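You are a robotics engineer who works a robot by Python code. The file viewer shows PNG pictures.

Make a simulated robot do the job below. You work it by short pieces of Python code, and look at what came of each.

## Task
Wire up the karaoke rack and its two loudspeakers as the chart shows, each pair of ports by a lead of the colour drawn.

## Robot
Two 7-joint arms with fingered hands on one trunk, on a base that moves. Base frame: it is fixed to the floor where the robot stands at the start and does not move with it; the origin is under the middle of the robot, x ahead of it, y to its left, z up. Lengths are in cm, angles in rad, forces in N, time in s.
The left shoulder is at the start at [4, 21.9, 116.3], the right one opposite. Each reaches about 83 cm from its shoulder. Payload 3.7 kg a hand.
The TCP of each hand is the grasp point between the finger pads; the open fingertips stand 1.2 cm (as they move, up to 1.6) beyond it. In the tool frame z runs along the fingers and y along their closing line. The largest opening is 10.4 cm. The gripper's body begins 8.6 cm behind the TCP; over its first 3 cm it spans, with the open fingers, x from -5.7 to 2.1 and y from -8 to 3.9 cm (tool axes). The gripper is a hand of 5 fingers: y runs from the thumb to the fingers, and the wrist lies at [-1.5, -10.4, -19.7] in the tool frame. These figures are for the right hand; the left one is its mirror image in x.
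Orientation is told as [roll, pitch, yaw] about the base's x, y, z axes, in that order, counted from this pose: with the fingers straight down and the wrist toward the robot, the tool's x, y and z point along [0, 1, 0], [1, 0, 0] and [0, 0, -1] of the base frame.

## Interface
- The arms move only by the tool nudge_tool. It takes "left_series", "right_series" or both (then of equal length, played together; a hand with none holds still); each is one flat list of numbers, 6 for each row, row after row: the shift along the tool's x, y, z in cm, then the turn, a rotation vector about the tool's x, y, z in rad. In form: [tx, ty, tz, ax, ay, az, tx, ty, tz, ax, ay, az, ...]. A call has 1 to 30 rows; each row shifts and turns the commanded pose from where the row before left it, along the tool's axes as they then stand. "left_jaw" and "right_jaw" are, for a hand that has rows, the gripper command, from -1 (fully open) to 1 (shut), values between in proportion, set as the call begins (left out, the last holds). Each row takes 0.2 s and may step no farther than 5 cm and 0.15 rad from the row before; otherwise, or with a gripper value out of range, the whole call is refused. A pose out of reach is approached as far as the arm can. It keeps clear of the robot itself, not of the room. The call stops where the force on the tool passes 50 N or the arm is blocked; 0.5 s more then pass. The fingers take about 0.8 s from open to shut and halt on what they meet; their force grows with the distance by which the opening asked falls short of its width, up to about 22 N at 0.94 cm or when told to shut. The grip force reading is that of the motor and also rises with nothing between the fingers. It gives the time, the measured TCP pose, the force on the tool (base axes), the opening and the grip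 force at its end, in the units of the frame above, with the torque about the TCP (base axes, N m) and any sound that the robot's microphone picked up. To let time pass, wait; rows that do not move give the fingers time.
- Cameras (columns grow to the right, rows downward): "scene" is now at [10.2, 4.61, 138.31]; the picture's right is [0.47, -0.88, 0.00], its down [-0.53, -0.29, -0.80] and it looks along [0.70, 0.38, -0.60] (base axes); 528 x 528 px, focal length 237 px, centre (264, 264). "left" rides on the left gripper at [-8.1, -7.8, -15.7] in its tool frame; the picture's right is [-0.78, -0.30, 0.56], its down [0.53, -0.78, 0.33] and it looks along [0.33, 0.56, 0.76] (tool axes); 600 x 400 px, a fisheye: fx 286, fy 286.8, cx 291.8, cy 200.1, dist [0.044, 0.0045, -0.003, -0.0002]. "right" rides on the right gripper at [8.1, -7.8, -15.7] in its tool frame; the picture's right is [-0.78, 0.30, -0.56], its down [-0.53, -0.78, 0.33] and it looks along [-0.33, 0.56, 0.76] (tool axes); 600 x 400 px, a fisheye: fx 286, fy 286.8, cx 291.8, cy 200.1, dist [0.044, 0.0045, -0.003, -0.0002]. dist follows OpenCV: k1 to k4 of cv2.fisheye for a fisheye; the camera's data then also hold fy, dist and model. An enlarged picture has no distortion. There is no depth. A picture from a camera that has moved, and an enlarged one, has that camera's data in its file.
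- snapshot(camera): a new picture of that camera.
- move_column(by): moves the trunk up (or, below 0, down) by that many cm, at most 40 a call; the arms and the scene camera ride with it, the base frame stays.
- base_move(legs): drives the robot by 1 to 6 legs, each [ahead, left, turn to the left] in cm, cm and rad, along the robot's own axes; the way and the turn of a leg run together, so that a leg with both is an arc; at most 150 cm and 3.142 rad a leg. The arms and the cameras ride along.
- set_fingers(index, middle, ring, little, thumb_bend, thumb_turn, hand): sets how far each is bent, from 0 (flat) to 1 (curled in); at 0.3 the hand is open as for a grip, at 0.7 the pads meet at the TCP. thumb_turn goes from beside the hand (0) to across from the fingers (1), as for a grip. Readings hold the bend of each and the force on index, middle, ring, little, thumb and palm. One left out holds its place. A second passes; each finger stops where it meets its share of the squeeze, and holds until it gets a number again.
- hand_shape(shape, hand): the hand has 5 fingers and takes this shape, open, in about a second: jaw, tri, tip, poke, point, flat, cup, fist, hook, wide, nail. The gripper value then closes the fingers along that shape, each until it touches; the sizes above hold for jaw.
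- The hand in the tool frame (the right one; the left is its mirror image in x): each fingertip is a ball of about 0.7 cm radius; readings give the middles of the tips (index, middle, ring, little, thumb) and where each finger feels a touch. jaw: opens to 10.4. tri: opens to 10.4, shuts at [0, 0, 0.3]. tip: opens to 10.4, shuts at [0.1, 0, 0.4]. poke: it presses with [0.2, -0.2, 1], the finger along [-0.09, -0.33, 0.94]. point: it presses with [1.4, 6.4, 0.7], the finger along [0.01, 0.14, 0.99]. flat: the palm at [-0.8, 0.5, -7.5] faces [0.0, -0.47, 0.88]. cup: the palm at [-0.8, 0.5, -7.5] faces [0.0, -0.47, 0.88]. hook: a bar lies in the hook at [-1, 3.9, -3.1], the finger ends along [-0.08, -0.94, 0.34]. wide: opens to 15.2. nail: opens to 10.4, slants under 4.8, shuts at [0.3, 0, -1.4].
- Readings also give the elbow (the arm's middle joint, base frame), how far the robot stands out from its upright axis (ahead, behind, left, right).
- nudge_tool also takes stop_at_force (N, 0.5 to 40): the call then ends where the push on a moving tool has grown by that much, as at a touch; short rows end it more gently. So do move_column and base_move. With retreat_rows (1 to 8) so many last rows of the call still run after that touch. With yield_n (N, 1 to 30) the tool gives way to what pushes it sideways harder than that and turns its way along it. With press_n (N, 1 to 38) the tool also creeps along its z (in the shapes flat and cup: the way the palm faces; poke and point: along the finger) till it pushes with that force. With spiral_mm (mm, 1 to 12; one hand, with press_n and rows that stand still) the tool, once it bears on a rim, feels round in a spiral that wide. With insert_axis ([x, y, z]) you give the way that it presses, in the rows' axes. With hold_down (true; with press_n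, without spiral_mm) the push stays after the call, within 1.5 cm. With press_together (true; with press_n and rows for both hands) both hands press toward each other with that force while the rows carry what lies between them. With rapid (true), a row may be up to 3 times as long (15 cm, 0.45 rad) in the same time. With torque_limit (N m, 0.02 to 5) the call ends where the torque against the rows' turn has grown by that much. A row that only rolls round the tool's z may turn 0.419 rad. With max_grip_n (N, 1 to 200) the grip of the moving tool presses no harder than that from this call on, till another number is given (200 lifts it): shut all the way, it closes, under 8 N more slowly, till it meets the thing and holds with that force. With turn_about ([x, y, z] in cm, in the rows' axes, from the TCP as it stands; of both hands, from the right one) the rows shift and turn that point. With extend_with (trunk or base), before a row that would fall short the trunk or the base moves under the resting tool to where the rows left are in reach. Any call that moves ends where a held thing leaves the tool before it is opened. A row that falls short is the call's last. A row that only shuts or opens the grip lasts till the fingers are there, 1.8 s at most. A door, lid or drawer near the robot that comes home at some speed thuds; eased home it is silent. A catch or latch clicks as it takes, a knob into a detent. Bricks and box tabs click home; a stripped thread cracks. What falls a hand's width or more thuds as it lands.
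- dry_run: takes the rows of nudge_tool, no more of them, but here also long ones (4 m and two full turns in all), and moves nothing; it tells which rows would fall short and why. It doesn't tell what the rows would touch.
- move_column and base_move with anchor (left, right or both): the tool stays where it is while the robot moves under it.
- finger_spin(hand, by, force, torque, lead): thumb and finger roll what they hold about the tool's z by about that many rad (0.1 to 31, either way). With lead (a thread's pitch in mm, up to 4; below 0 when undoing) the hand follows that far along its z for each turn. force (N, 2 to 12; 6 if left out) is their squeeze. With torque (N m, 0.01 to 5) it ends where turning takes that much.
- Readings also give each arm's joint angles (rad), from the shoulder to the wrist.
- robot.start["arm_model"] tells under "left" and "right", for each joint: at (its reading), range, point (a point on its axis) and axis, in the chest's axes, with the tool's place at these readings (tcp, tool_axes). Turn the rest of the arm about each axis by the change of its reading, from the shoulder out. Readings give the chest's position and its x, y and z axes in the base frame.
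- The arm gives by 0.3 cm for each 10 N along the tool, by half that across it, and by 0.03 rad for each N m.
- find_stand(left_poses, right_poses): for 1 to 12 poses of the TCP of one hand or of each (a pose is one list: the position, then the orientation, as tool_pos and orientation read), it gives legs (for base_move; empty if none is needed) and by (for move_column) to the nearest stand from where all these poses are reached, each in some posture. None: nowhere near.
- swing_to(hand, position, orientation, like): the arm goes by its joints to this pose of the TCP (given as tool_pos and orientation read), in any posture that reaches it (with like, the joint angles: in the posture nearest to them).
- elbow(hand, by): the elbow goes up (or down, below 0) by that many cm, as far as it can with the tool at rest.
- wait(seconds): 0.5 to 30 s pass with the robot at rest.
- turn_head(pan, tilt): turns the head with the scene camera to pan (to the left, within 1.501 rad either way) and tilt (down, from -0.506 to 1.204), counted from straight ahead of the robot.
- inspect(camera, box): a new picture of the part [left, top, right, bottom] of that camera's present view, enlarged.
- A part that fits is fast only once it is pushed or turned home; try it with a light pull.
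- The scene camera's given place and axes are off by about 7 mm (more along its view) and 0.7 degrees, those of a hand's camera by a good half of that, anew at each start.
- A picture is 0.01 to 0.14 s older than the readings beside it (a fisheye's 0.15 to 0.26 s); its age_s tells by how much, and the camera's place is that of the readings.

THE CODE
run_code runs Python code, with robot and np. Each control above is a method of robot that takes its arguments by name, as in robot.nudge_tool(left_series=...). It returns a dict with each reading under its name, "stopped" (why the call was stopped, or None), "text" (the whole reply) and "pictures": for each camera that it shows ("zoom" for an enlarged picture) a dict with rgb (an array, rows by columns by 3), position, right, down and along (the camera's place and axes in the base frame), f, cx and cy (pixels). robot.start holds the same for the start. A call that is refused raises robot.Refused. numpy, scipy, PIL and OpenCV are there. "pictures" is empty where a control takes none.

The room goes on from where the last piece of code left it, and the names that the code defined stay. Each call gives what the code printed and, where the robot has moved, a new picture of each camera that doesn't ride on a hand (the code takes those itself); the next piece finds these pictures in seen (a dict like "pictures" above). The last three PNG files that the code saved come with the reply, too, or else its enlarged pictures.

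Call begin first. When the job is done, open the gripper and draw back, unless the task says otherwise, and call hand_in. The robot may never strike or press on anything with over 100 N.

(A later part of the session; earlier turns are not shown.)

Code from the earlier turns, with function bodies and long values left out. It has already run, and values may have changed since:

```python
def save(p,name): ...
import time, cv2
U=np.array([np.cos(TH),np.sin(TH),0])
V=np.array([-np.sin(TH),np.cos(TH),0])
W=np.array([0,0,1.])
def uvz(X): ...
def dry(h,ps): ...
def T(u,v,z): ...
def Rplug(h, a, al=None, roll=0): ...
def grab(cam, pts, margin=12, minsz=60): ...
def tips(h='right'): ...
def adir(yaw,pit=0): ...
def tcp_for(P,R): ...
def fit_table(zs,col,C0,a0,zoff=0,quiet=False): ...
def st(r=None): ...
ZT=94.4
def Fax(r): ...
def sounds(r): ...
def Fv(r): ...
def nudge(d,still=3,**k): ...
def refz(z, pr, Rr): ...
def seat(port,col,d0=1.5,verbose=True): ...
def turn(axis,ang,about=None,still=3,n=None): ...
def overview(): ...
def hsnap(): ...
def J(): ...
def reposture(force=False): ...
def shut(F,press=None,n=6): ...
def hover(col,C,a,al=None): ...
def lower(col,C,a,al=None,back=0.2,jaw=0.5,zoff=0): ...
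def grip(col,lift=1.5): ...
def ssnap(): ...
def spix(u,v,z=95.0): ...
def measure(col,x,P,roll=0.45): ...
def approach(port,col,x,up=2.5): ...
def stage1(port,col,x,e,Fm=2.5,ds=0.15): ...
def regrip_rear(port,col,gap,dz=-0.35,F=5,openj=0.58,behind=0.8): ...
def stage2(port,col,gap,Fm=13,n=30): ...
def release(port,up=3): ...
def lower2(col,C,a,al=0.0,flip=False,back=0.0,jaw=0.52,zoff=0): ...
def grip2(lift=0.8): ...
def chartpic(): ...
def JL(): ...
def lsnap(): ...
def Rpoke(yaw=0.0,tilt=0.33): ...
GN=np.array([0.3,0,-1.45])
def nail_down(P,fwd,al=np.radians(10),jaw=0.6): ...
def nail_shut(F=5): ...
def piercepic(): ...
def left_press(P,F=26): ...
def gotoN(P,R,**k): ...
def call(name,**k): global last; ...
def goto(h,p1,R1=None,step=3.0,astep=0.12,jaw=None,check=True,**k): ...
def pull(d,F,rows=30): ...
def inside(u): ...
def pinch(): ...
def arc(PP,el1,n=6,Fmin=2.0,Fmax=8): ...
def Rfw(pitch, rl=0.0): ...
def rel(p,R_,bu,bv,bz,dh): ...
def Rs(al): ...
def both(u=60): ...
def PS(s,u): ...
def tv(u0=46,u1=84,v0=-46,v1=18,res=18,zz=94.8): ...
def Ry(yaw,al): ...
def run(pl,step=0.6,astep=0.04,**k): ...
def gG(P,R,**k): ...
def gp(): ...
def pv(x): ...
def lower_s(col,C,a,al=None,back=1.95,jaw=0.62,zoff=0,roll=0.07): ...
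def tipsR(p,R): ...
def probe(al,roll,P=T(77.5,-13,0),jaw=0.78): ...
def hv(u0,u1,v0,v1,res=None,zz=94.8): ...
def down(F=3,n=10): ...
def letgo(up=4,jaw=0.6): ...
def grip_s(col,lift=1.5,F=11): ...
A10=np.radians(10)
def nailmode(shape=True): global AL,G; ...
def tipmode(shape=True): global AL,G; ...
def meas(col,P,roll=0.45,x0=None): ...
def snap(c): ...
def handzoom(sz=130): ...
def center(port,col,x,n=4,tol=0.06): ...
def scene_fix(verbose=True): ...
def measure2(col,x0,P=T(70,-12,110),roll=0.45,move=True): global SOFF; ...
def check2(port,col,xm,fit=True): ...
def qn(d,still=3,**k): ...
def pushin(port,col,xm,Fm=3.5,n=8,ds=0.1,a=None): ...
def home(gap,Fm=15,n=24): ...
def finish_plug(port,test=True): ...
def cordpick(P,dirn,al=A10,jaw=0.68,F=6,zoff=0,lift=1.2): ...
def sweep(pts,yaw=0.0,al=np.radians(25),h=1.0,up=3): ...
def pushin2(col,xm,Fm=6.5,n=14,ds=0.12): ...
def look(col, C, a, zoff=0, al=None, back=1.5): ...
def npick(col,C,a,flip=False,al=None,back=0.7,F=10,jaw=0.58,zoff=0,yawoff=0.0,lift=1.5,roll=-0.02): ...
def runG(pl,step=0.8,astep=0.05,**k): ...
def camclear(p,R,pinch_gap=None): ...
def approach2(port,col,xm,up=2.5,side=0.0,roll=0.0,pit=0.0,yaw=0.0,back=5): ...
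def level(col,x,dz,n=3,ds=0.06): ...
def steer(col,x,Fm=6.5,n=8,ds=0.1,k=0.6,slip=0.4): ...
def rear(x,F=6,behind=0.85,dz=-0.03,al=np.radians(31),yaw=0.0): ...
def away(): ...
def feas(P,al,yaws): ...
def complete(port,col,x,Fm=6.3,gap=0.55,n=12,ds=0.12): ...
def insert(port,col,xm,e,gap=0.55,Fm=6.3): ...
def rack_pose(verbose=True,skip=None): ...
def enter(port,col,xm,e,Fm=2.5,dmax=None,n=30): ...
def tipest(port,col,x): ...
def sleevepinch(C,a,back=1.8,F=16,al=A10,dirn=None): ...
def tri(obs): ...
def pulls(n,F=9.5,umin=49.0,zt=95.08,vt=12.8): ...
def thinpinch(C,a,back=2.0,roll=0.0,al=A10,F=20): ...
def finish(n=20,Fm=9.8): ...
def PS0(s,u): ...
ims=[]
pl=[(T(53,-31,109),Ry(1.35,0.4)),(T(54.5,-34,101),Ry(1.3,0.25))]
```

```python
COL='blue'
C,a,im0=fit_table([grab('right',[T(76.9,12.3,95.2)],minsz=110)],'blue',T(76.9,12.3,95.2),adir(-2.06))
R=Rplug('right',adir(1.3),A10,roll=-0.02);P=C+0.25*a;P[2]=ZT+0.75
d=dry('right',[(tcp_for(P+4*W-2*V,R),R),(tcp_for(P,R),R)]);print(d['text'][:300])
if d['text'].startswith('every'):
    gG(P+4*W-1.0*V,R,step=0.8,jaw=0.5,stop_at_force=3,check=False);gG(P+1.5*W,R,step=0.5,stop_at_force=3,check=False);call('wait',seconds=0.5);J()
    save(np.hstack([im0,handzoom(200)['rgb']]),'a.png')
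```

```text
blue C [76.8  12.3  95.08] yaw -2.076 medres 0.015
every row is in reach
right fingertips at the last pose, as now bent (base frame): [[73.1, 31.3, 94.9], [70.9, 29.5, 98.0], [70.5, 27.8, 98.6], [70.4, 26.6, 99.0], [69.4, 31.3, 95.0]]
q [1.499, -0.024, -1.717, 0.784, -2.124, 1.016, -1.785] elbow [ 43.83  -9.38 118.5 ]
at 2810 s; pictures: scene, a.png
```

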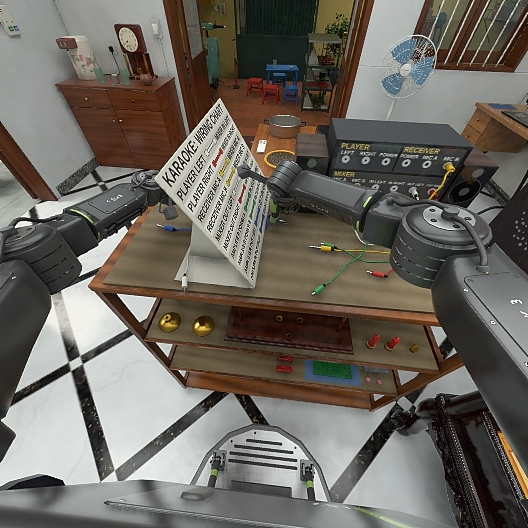

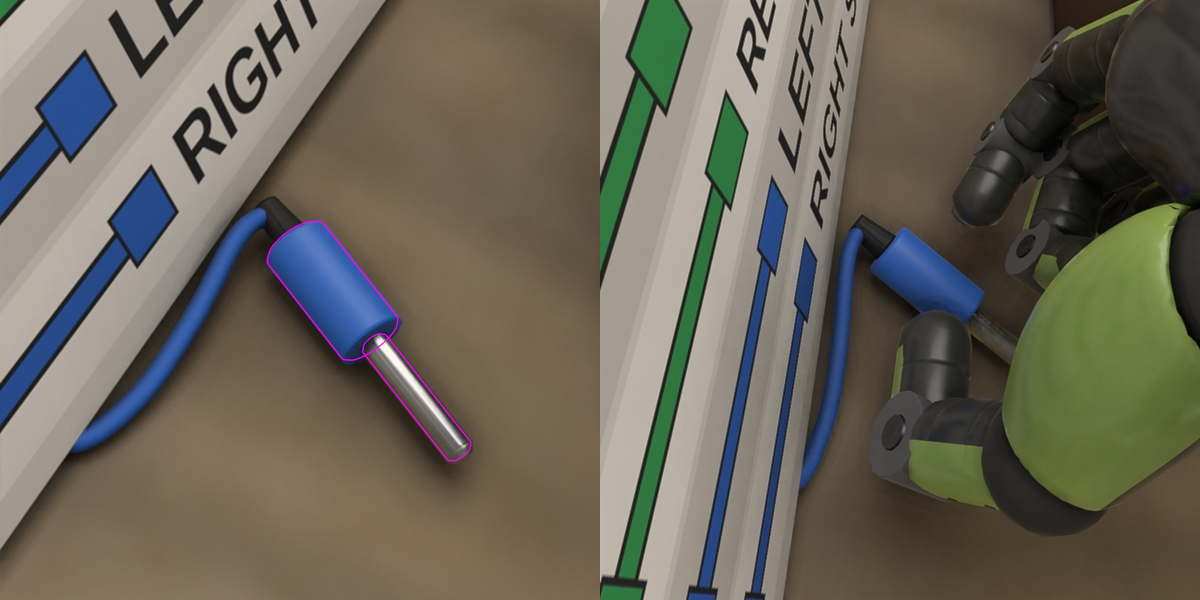

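```python
P=C+0.0*a;P[2]=ZT+0.75
gG(P+0.3*W,R,step=0.4,stop_at_force=3,check=False);down(3.5,10);r=shut(5,4.5);st(r);r=shut(10,4,n=4);st(r);nudge([0,-0.2,0.8]);z1=handzoom(150)
root=T(71.8,14.8,95.6)
for (u_,v_,yw) in [(77,10.3,1.45),(75.5,8.2,1.6),(73.5,6.8,1.65),(71,6.3,1.55),(68.5,6.9,1.35),(70,6.5,1.45)]:
    r=gG(T(u_,v_,95.7),Rplug('right',adir(yw),A10,roll=-0.02),step=0.4,astep=0.05,stop_at_force=4,check=False);st(r)
    if r['stopped']: break
save(np.hstack([z1['rgb'],handzoom(250)['rgb']]),'a.png')
```

```text
tcp [77.2  12.16 93.64] F [-1.19 -0.05  4.45] w 1.0 ff 7.9 8.5 tips [0.35, 1.07, -1.37] [0.29, -1.42, -1.59] []
tcp [77.24 12.15 93.65] F [-0.59  0.17  4.46] w 0.91 ff 10.4 11.5 tips [0.33, 1.05, -1.42] [0.29, -1.42, -1.59] []
tcp [77.13 11.91 94.13] F [ 0.23  0.11 -0.16] w 0.82 ff 8.9 8.5 [0.32, 0.97, -1.33] [0.22, -1.38, -1.49] []
tcp [77.21 10.18 94.39] F [-1.13  0.82  0.4 ] w 0.78 ff 8.5 9.1 tips [0.32, 0.97, -1.33] [0.22, -1.38, -1.49] []
tcp [75.77  8.26 94.26] F [ 0.19 -0.05  0.7 ] w 0.77 ff 9.4 8.8 tips [0.32, 0.97, -1.33] [0.22, -1.38, -1.49] []
tcp [73.7   6.67 94.31] F [ 0.15  2.13 -0.4 ] w 0.79 ff 8.6 9.2 tips [0.32, 0.97, -1.33] [0.22, -1.38, -1.49] []
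tcp [71.5   6.01 94.38] F [-0.36  3.72 -0.3 ] w 0.71 ff 8.3 7.8 tips [0.43, 0.92, -1.43] [0.36, -1.38, -1.47] []
tcp [68.94  6.81 94.37] F [ 0.68  1.78 -1.2 ] w 0.66 ff 8.8 8.0 tips [0.43, 0.92, -1.43] [0.38, -1.35, -1.58] []
tcp [70.17  6.28 94.48] F [-0.01  2.28 -1.  ] w 0.66 ff 8.6 8.0 tips [0.43, 0.92, -1.43] [0.38, -1.35, -1.58] []
at 2829 s; pictures: scene, a.png
```

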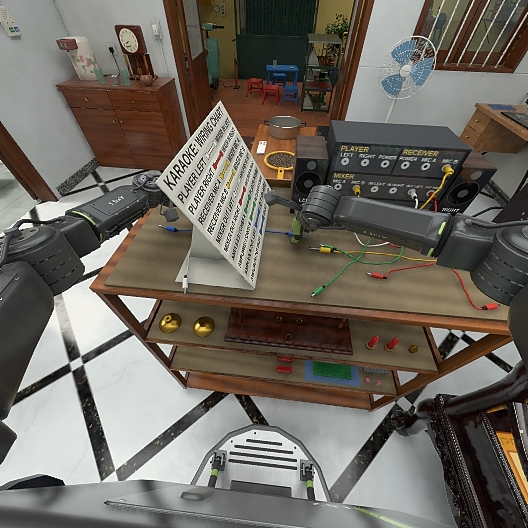

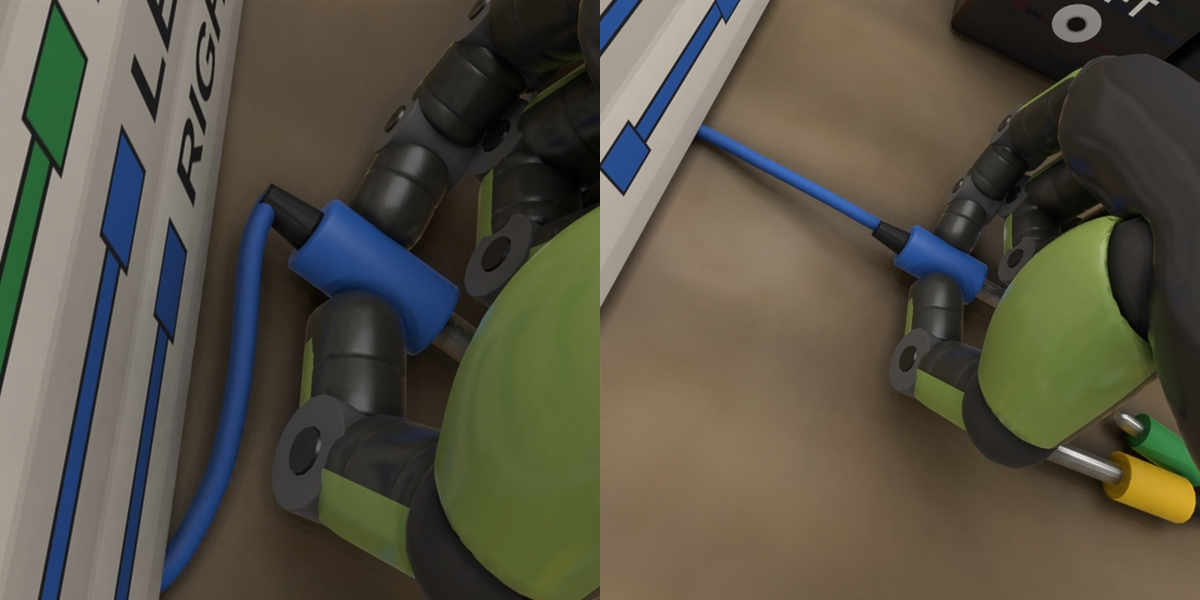

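```python
nudge([0,0.35,0]);letgo(up=2.0,jaw=0.55);call('wait',seconds=0.8)
C,a,im0=fit_table([grab('right',[T(70.2,6.8,95.2)],minsz=150)],'blue',T(70.2,6.8,95.2),adir(-1.65))
save(im0,'b.png')
im=thinpinch(C,a,back=1.95,F=20);save(im,'a.png');print(uvz(gp()))
```

```text
tcp [70.24  6.56 94.39] F [ 0.84  2.26 -0.2 ] w 0.66 ff 8.8 8.3 [0.27, 0.88, -1.31] [0.19, -1.33, -1.57] []
blue C [69.49  7.42 95.08] yaw -1.346 medres 0.014
tcp [69.38  9.19 93.55] F [0.3  0.52 2.62] w 0.35 ff 6.1 4.3 tips [0.39, 0.59, -1.46] [0.31, -1.11, -1.55] []
[[0.29, 0.3, -1.37], None, None, None, [0.05, -0.57, -1.44]]
tcp [69.34  9.03 94.19] F [ 1.4   1.51 -0.14] w 0.27 ff 4.7 3.7 [0.39, 0.59, -1.46] [0.31, -1.11, -1.55] []
tcp [69.35  9.05 94.17] F [ 1.21  1.74 -0.85] w 0.16 ff 12.5 13.4 tips [0.44, 0.49, -1.45] [0.27, -0.85, -1.59] []
[[0.42, 0.2, -1.66], None, None, None, [0.27, -0.43, -1.8]]
tcp [69.42  9.21 94.78] F [ 1.83  3.07 -1.1 ] w 0.18 ff 12.8 13.4 [0.44, 0.49, -1.45] [0.27, -0.85, -1.59] []
[[0.38, 0.17, -1.75], None, None, None, [0.28, -0.39, -1.7]]
[69.12  9.19 96.21]
at 2844 s; pictures: scene, b.png, a.png
```

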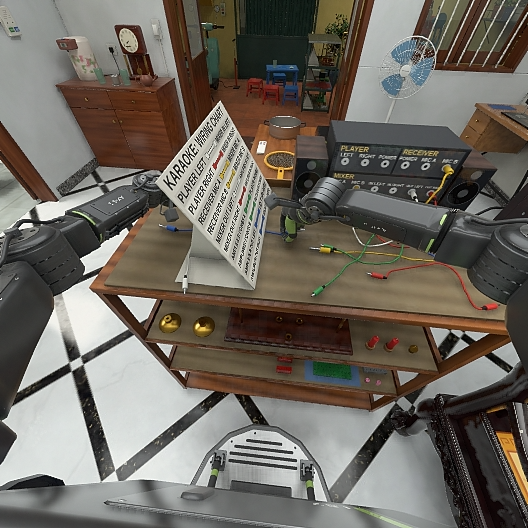

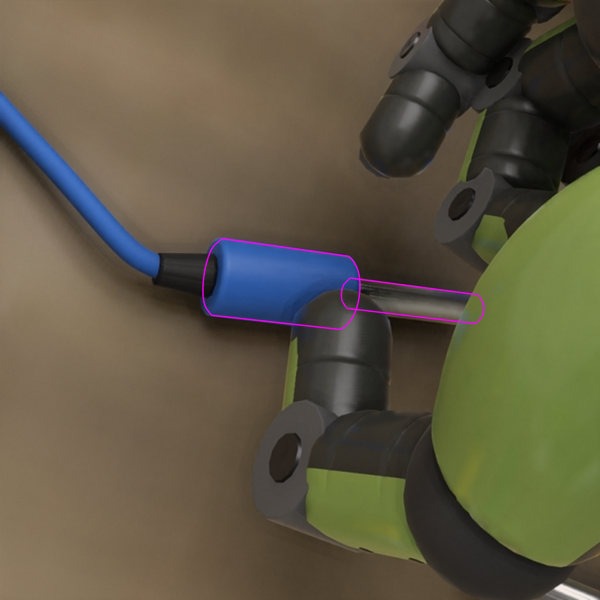

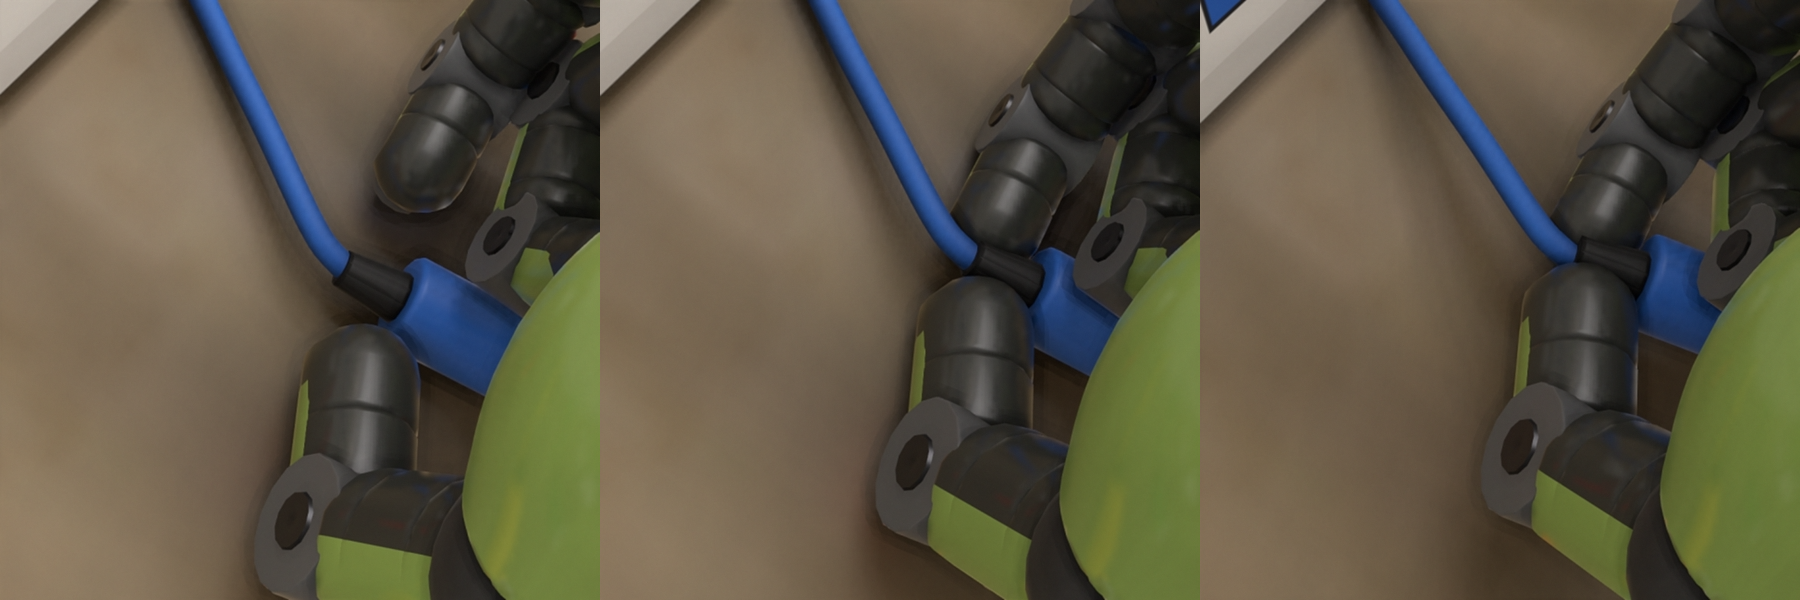

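```python
root=T(71.8,14.8,95.6);Lc=6.0
for th in (-0.6,-0.9,-1.2):
    P=root+Lc*(np.sin(th)*U-np.cos(th)*V)
    r=gG(P,Rplug('right',adir(np.pi/2+(th+0.3)*0.25),A10),step=0.4,astep=0.05,stop_at_force=5,check=False);st(r)
print(uvz(gp()))
pulls(4,F=10,zt=95.6,vt=13.0)
save(np.hstack([handzoom(170)['rgb'],cv2.resize(snap('left')['rgb'],(900,600))]),'a.png')
```

```text
tcp [68.64  9.88 94.33] F [ 0.14 -1.8  -0.3 ] w 0.01 ff 7.2 7.8 tips [0.4, 0.53, -1.36] [0.28, -0.91, -1.5] []
tcp [67.22 10.92 94.18] F [-0.61 -0.35  0.4 ] w 0.01 ff 7.4 7.4 tips [0.4, 0.53, -1.36] [0.28, -0.91, -1.5] []
tcp [66.59 12.47 94.13] F [ 0.05 -1.36 -0.4 ] w 0.01 ff 7.3 7.2 tips [0.4, 0.53, -1.36] [0.28, -0.91, -1.5] []
[66.32 12.65 95.47]
t 2854.9 tcp [63.95 12.51 94.06] F [ 5.27  1.92 -1.72] ff 0.0 0.0 L [-3.5, -0.2, 28.7] []
   g [63.69 12.7  95.4 ] w 0.01
t 2861.9 tcp [62.78 12.6  94.11] F [ 7.65  2.99 -2.75] ff 0.1 0.0 L [-3.31, -0.72, 28.12] []
   g [62.52 12.79 95.45] w 0.01
t 2868.7 tcp [61.5  12.75 94.16] F [ 7.48  2.86 -2.82] ff 0.0 0.0 L [-3.59, -0.6, 28.22] []
   g [61.24 12.93 95.5 ] w 0.01
t 2875.5 tcp [59.47 12.82 94.32] F [ 6.57  2.68 -2.74] ff 0.0 0.1 L [-3.48, -0.39, 28.04] []
   g [59.21 13.01 95.66] w 0.01
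at 2876 s; pictures: scene, a.png
```

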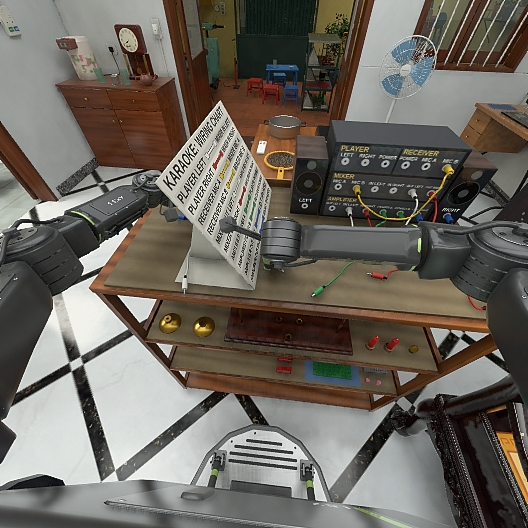

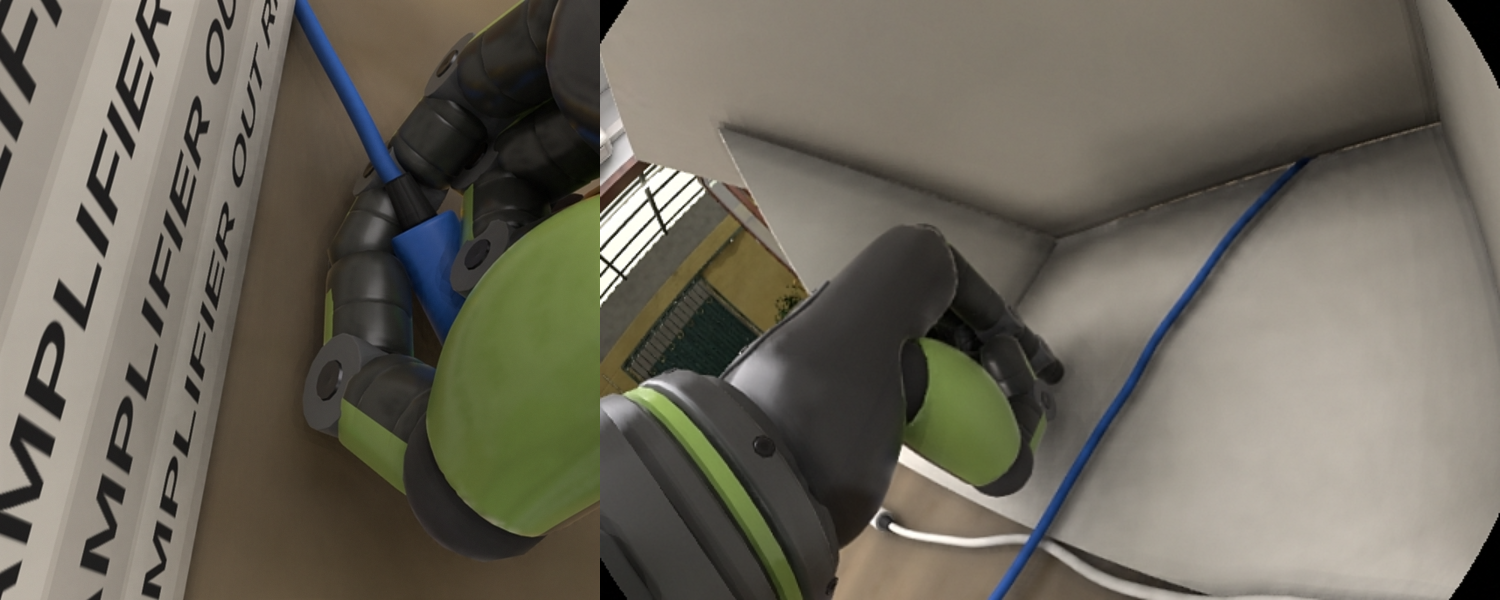

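```python
pulls(7,F=10,umin=52.0,zt=95.5,vt=12.9)
save(np.hstack([handzoom(220)['rgb'],cv2.resize(snap('left')['rgb'],(900,600))]),'a.png')
```

```text
t 2881.9 tcp [57.53 12.83 94.29] F [ 6.65  2.76 -2.77] ff 0.0 0.0 L [-3.46, -0.55, 28.19] []
   g [57.27 13.02 95.63] w 0.01
t 2889.3 tcp [55.7  12.8  94.23] F [ 6.72  2.92 -2.7 ] ff 0.1 0.1 L [-3.45, -0.56, 28.23] []
   g [55.44 12.99 95.57] w 0.01
t 2895.6 tcp [54.11 12.78 94.2 ] F [ 6.95  3.03 -2.66] ff 0.1 0.1 L [-3.6, -0.71, 28.26] []
   g [53.86 12.97 95.54] w 0.01
t 2902.1 tcp [52.29 12.8  94.21] F [ 6.85  2.99 -2.61] ff 0.0 0.1 L [-3.67, -0.83, 28.24] []
   g [52.03 12.99 95.55] w 0.01
t 2908.5 tcp [50.57 12.8  94.3 ] F [ 7.39  3.16 -2.75] ff 0.0 0.0 L [-3.91, -1.0, 28.32] []
   g [50.31 12.99 95.64] w 0.01
at 2909 s; pictures: scene, a.png
```

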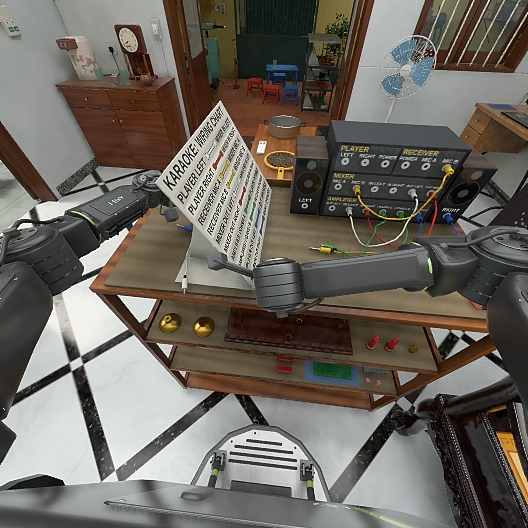

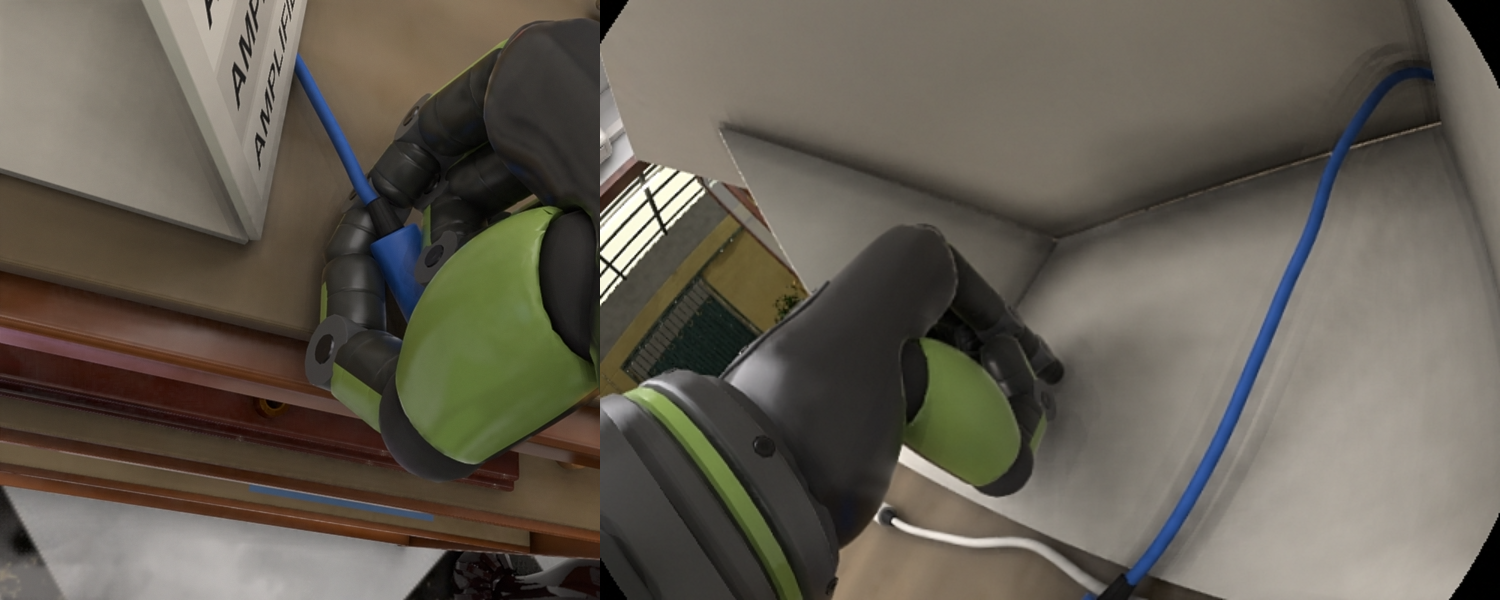

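```python
root=T(55.8,14.9,95.5)
for th,Lc in ((-1.05,5.3),(-0.7,5.2),(-0.35,5.3),(0.0,5.4),(0.25,5.4)):
    P=root+Lc*(np.sin(th)*U-np.cos(th)*V)
    r=gG(P,Rplug('right',adir(1.35+(th+1.05)*0.25),A10),step=0.4,astep=0.05,stop_at_force=4,check=False);st(r)
z0=handzoom(200)
call('nudge_tool',right_series=[0]*30,right_jaw=0.4);call('wait',seconds=1);z1=handzoom(200)
save(np.hstack([z0['rgb'],z1['rgb']]),'a.png')
```

```text
tcp [51.21 11.97 94.01] F [ 2.64  1.37 -1.4 ] w 0.01 ff 0.0 0.0 tips [0.46, 0.33, -1.31] [0.21, -0.54, -1.53] []
tcp [52.73 10.67 94.14] F [ 1.32  2.24 -0.7 ] w 0.01 ff 0.0 0.1 tips [0.39, 0.19, -1.38] [0.21, -0.54, -1.53] []
tcp [54.31  9.8  94.03] F [ 0.41 -0.01  0.1 ] w 0.01 ff 0.0 0.1 tips [0.39, 0.19, -1.38] [0.21, -0.54, -1.53] []
STOPPED nudge_tool stopped in row 5 (right hand): the held thing left the tool; the commanded pose is now the measured one
tcp [55.75  9.39 94.41] F [-0.02 -1.24  0.4 ] w 0.01 ff 0.0 0.0 tips [0.39, 0.19, -1.38] [0.21, -0.54, -1.53] []
tcp [57.51  9.66 93.85] F [ 0.43 -0.32 -0.2 ] w 0.01 ff 0.0 0.0 tips [0.4, 0.27, -1.25] [0.02, -0.44, -1.43] []
at 2919 s; pictures: scene, a.png
```

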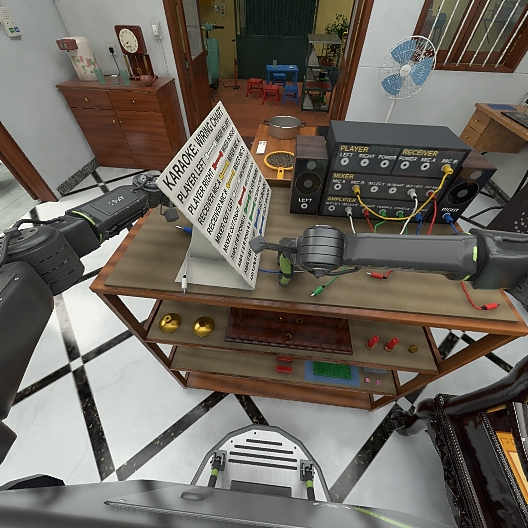

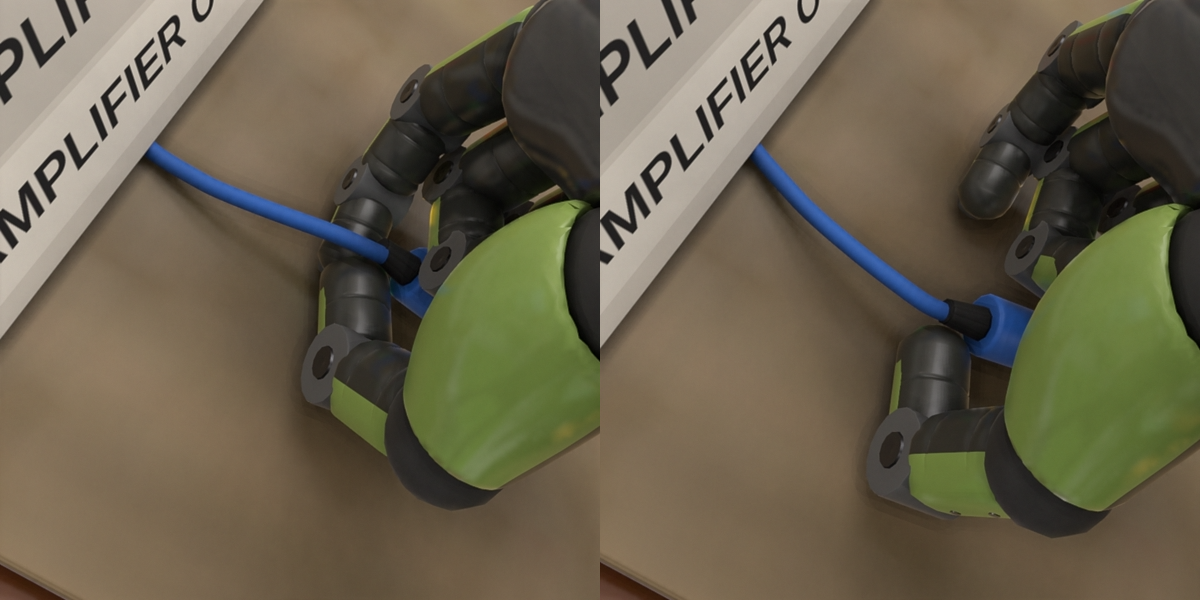

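```python
nudge([-1.5,0,0]);nudge([0,0,2.5]);nudge([0,-2,0]);call('wait',seconds=1)
za=grab('right',[T(55,8,95.3)],minsz=150)
nudge([3,-2,1.0]);call('wait',seconds=0.6);zb=grab('right',[T(55,8,95.3)],minsz=150)
save(np.hstack([za['rgb'],zb['rgb']]),'a.png')
```

```text
tcp [55.89  9.79 93.77] F [-0.37  0.16  0.17] w 3.08 ff 0.0 0.0 [0.26, 2.35, -1.39] [0.23, -2.42, -1.54] []
tcp [55.71  9.55 96.56] F [-0.09  0.25 -0.09] w 3.08 ff 0.0 0.1 [0.26, 2.35, -1.39] [0.23, -2.42, -1.54] []
tcp [55.97  7.68 96.48] F [-0.11 -0.01  0.4 ] w 3.08 ff 0.1 0.1 [0.26, 2.35, -1.39] [0.23, -2.42, -1.54] []
tcp [58.76  5.63 97.48] F [-0.15 -0.25 -0.26] w 3.08 ff 0.1 0.0 [0.26, 2.35, -1.39] [0.23, -2.42, -1.54] []
at 2927 s; pictures: scene, a.png
```

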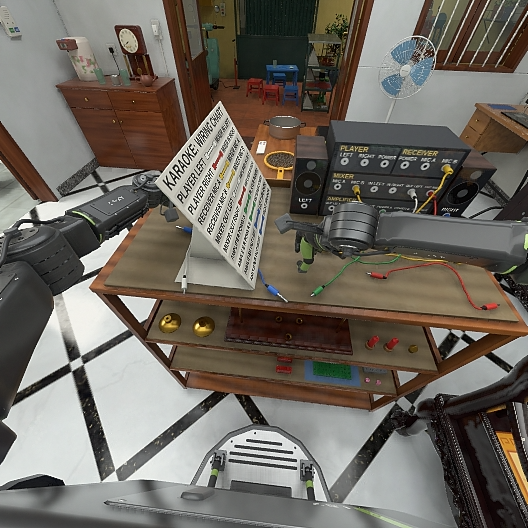

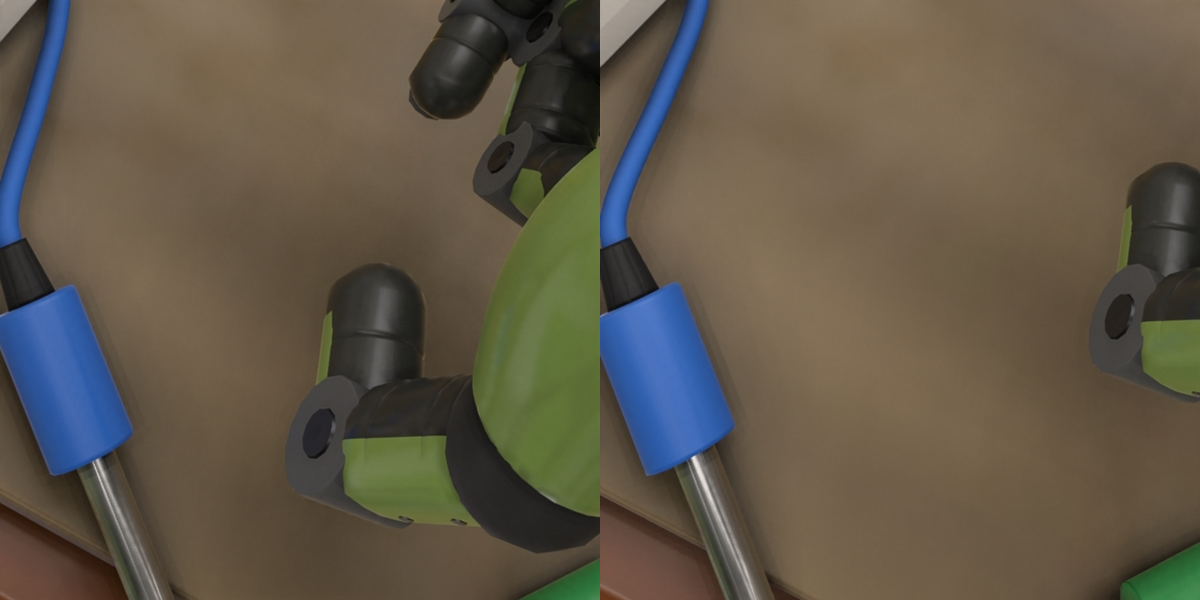

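```python
gG(T(53,6,101),Ry(1.3,A10),step=0.8);call('wait',seconds=0.6)
zc_=grab('right',[T(51,11,95.3)],minsz=130);zs=grab('scene',[T(51,11,95.3)],minsz=50)
C,a,im0=fit_table([zc_],'blue',T(50.5,10.5,95.2),adir(-2.3))
print(uvz(tri([(za,(12,242)),(zb,(14,243))])),uvz(tri([(za,(92,455)),(zb,(92,455))])))
save(np.hstack([im0,cv2.resize(zs['rgb'],(600,600))]),'a.png');save(hv(44,60,2,18),'b.png')
```

```text
blue C [50.81 11.03 95.08] yaw -2.182 medres 0.021
[51.9  12.83 96.06] [49.91  9.89 95.22]
at 2930 s; pictures: scene, a.png, b.png
```

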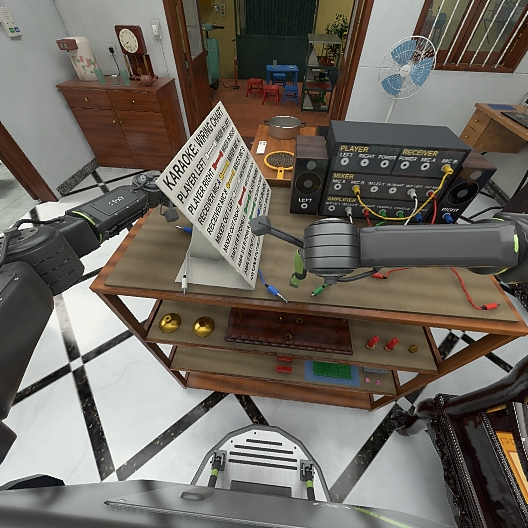

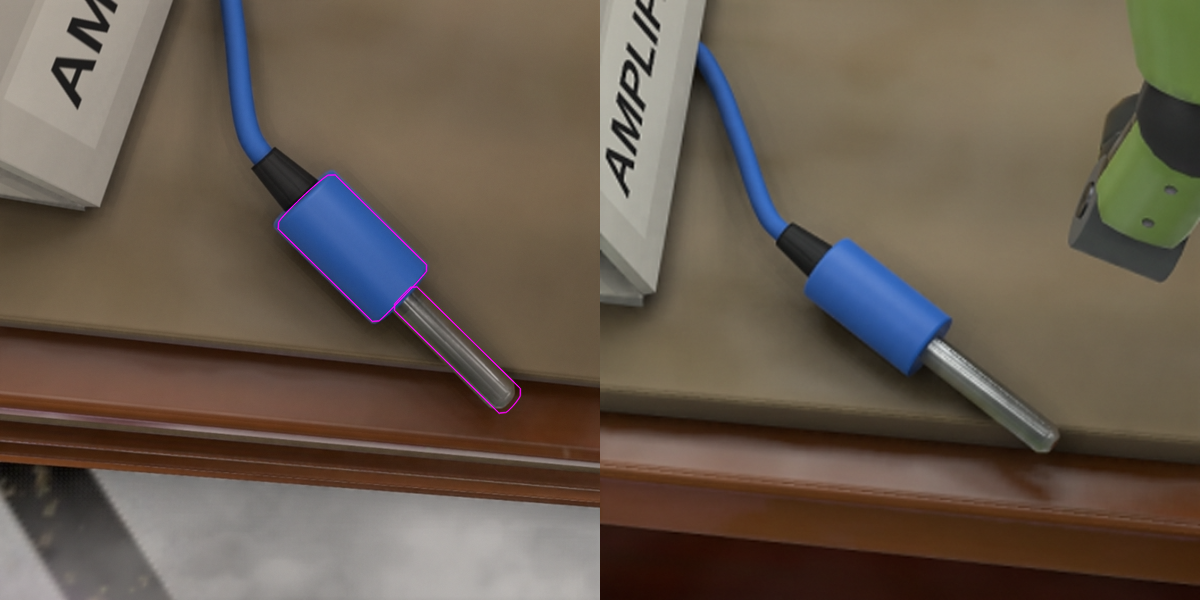

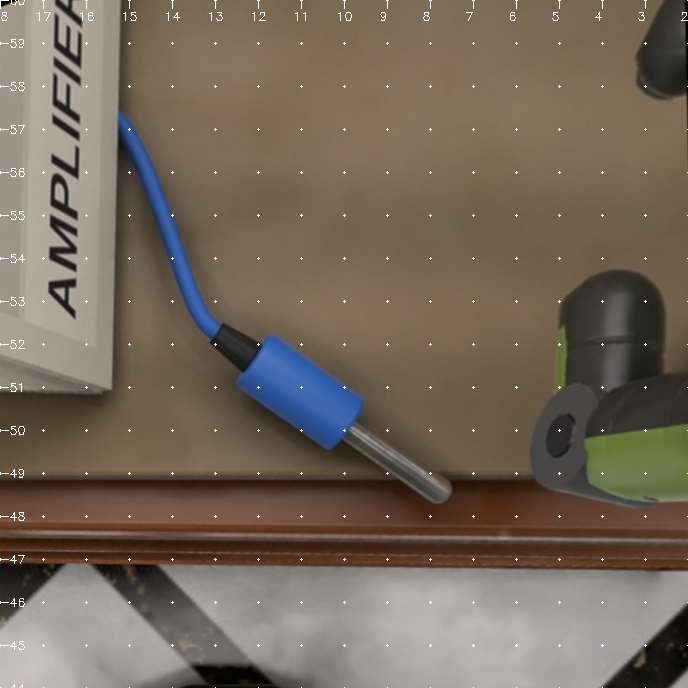

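```python
s1=tri([(za,(12,242)),(zb,(14,243)),(zc_,(263,157))]);s2=tri([(za,(30,300)),(zb,(31,298)),(zc_,(301,196))]);s3=tri([(za,(92,455)),(zb,(92,455)),(zc_,(402,293))])
print(uvz(s1),uvz(s2),uvz(s3))
k5=528/600
print(uvz(tri([(zc_,(263,157)),(zs,(184*k5,233*k5))])))
S=s1*0.6+s2*0.4;R=Rplug('right',adir(1.05),A10)
gG(S+3*W,R,step=0.6,jaw=0.6);gG(S-0.05*W,R,step=0.4,stop_at_force=2.5,check=False);call('wait',seconds=0.5);print(uvz(gp()),uvz(S),tips()[[0,4]])
z0=handzoom(110);zs=grab('scene',[S],minsz=36)
save(np.hstack([z0['rgb'],cv2.resize(zs['rgb'],(600,600))]),'a.png')
```

```text
[51.98 12.91 95.74] [51.4  12.13 95.67] [49.97  9.93 95.27]
[51.98 12.96 95.96]
[51.61 12.45 95.73] [51.75 12.6  95.71] [[53.28 11.4  95.75]
 [50.18 13.05 95.83]]
at 2936 s; pictures: scene, a.png
```

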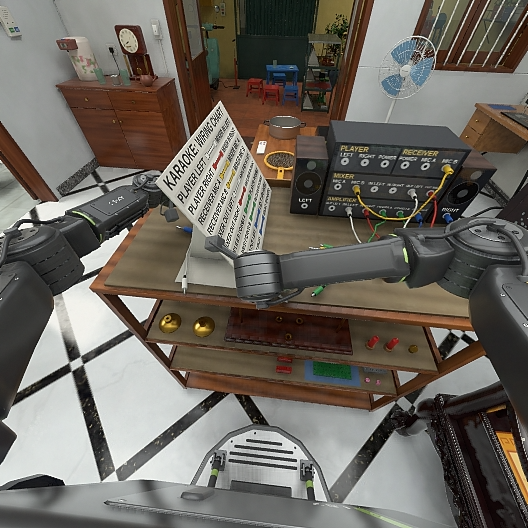

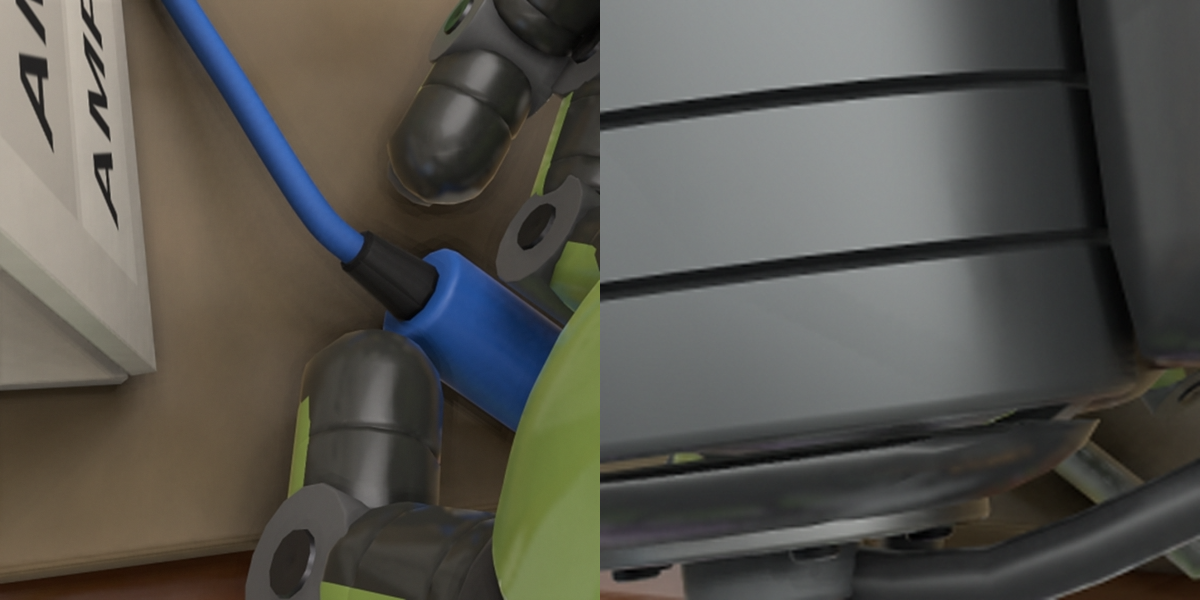

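```python
r=shut(6,n=6);st(r);print(r.get('right_touch'));z1=handzoom(110)
r=shut(12,n=3);st(r);print(r.get('right_touch'));z2=handzoom(110)
save(np.hstack([z1['rgb'],z2['rgb']]),'a.png')
```

```text
tcp [51.82 12.2  94.39] F [0.52 0.09 0.12] w 0.3 ff 3.1 2.9 tips [0.51, 0.73, -1.41] [0.33, -1.26, -1.51] []
[[0.11, 0.06, -0.69], None, None, None, [-0.09, -0.69, -1.02]]
tcp [51.84 12.2  94.39] F [ 0.89  0.66 -0.13] w 0.21 ff 5.2 4.6 tips [0.47, 0.67, -1.28] [0.33, -1.26, -1.51] []
[[0.01, 0.06, -0.78], None, None, None, [-0.17, -0.71, -0.88]]
at 2940 s; pictures: scene, a.png
```

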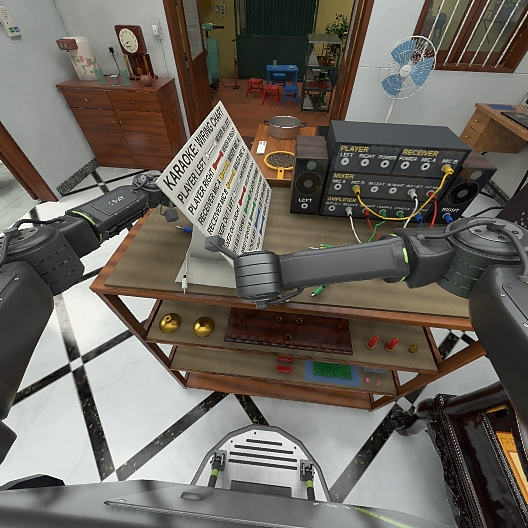

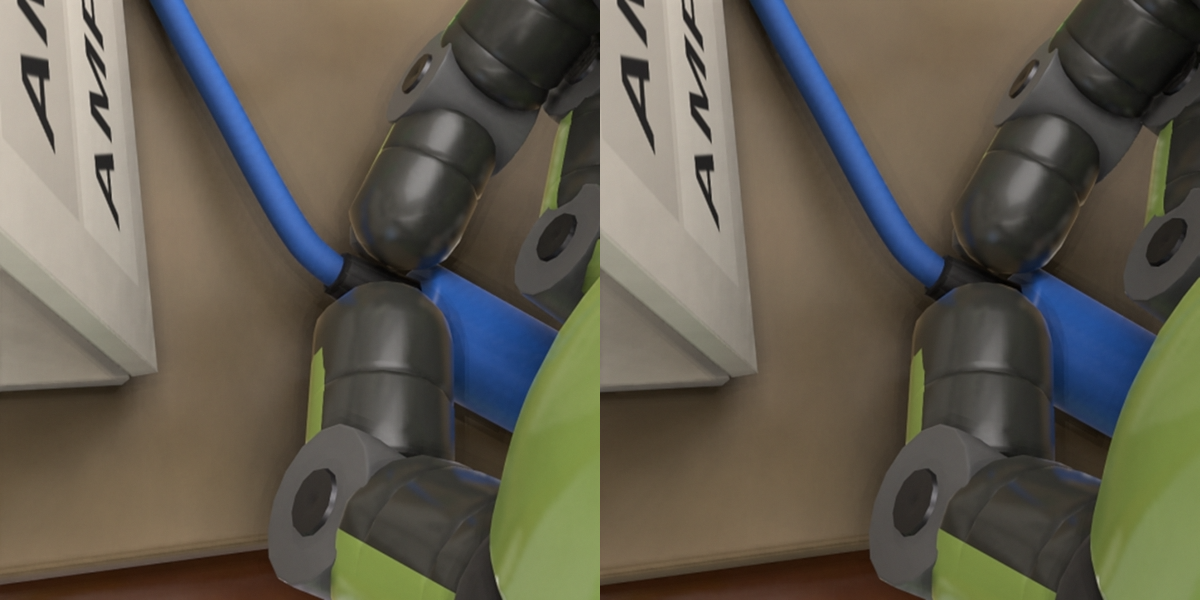

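```python
call('nudge_tool',right_series=[0]*18,right_jaw=0.65)
nudge([0.1,0.2,-0.38]);print(uvz(gp()))
r=shut(6,n=6);st(r);print(r.get('right_touch'));z1=handzoom(110)
r=shut(12,n=3);st(r);print(r.get('right_touch'));z2=handzoom(110)
save(np.hstack([z1['rgb'],z2['rgb']]),'a.png')
```

```text
tcp [51.96 12.35 94.09] F [ 0.04  0.27 -0.1 ] w 1.81 ff 0.0 0.0 [0.44, 1.78, -1.33] [0.27, -1.71, -1.5] []
[51.76 12.61 95.43]
tcp [51.98 12.35 94.08] F [ 0.69  0.3  -0.13] w 0.24 ff 2.9 2.4 tips [0.41, 0.57, -1.26] [0.31, -1.21, -1.5] []
[[0.35, 0.08, -1.34], None, None, None, [-0.08, -0.53, -1.36]]
tcp [51.97 12.37 94.09] F [0.83 0.78 0.03] w 0.22 ff 4.5 4.1 tips [0.41, 0.57, -1.26] [0.24, -1.11, -1.52] []
[[0.31, 0.05, -1.37], None, None, None, [0.08, -0.63, -1.41]]
at 2946 s; pictures: scene, a.png
```

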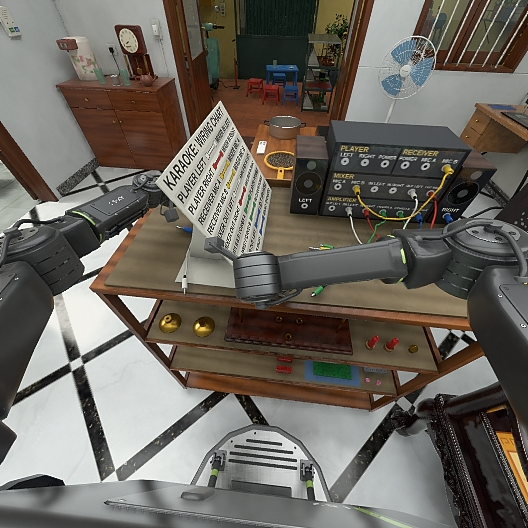

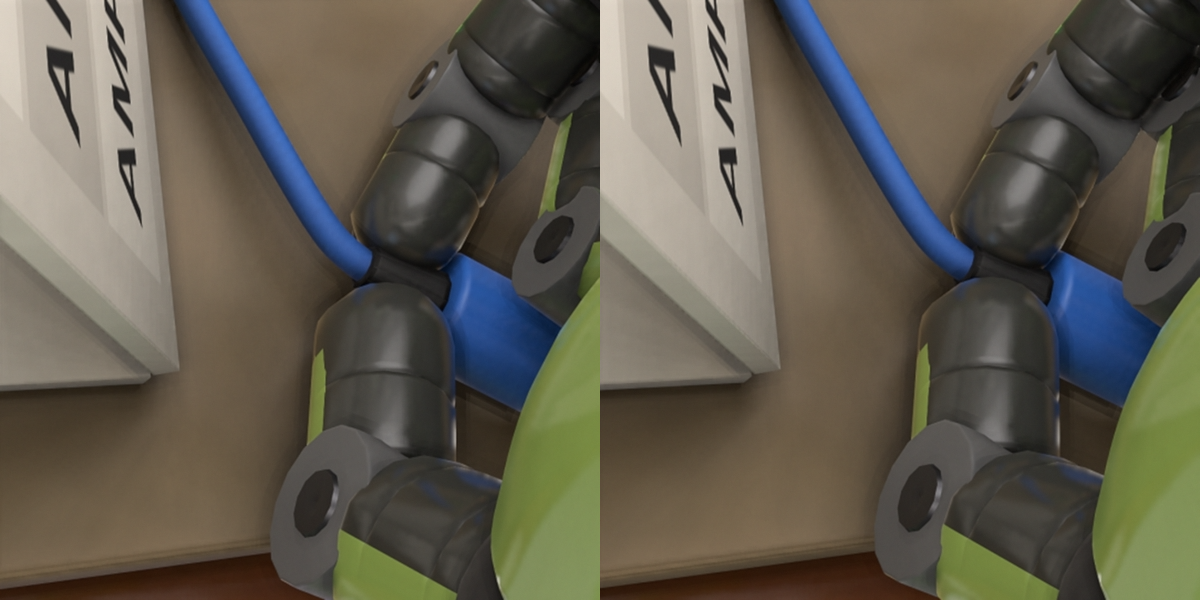

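```python
r=shut(20,n=5);st(r);print(r.get('right_touch'));z1=handzoom(110)
r=nudge([0,0.3,0.3]);print(r.get('right_touch'));z2=handzoom(110)
save(np.hstack([z1['rgb'],z2['rgb']]),'a.png')
```

```text
tcp [51.98 12.34 94.09] F [ 0.76  0.23 -0.18] w 0.11 ff 7.2 6.8 tips [0.37, 0.58, -1.44] [0.26, -1.09, -1.46] []
[[0.27, 0.06, -1.33], None, None, None, [0.16, -0.49, -1.45]]
tcp [51.86 12.77 94.27] F [-0.09  0.03 -0.15] w 0.1 ff 7.2 6.8 [0.37, 0.58, -1.44] [0.26, -1.09, -1.46] []
[[0.27, 0.1, -1.38], None, None, None, [0.14, -0.51, -1.44]]
at 2948 s; pictures: scene, a.png
```

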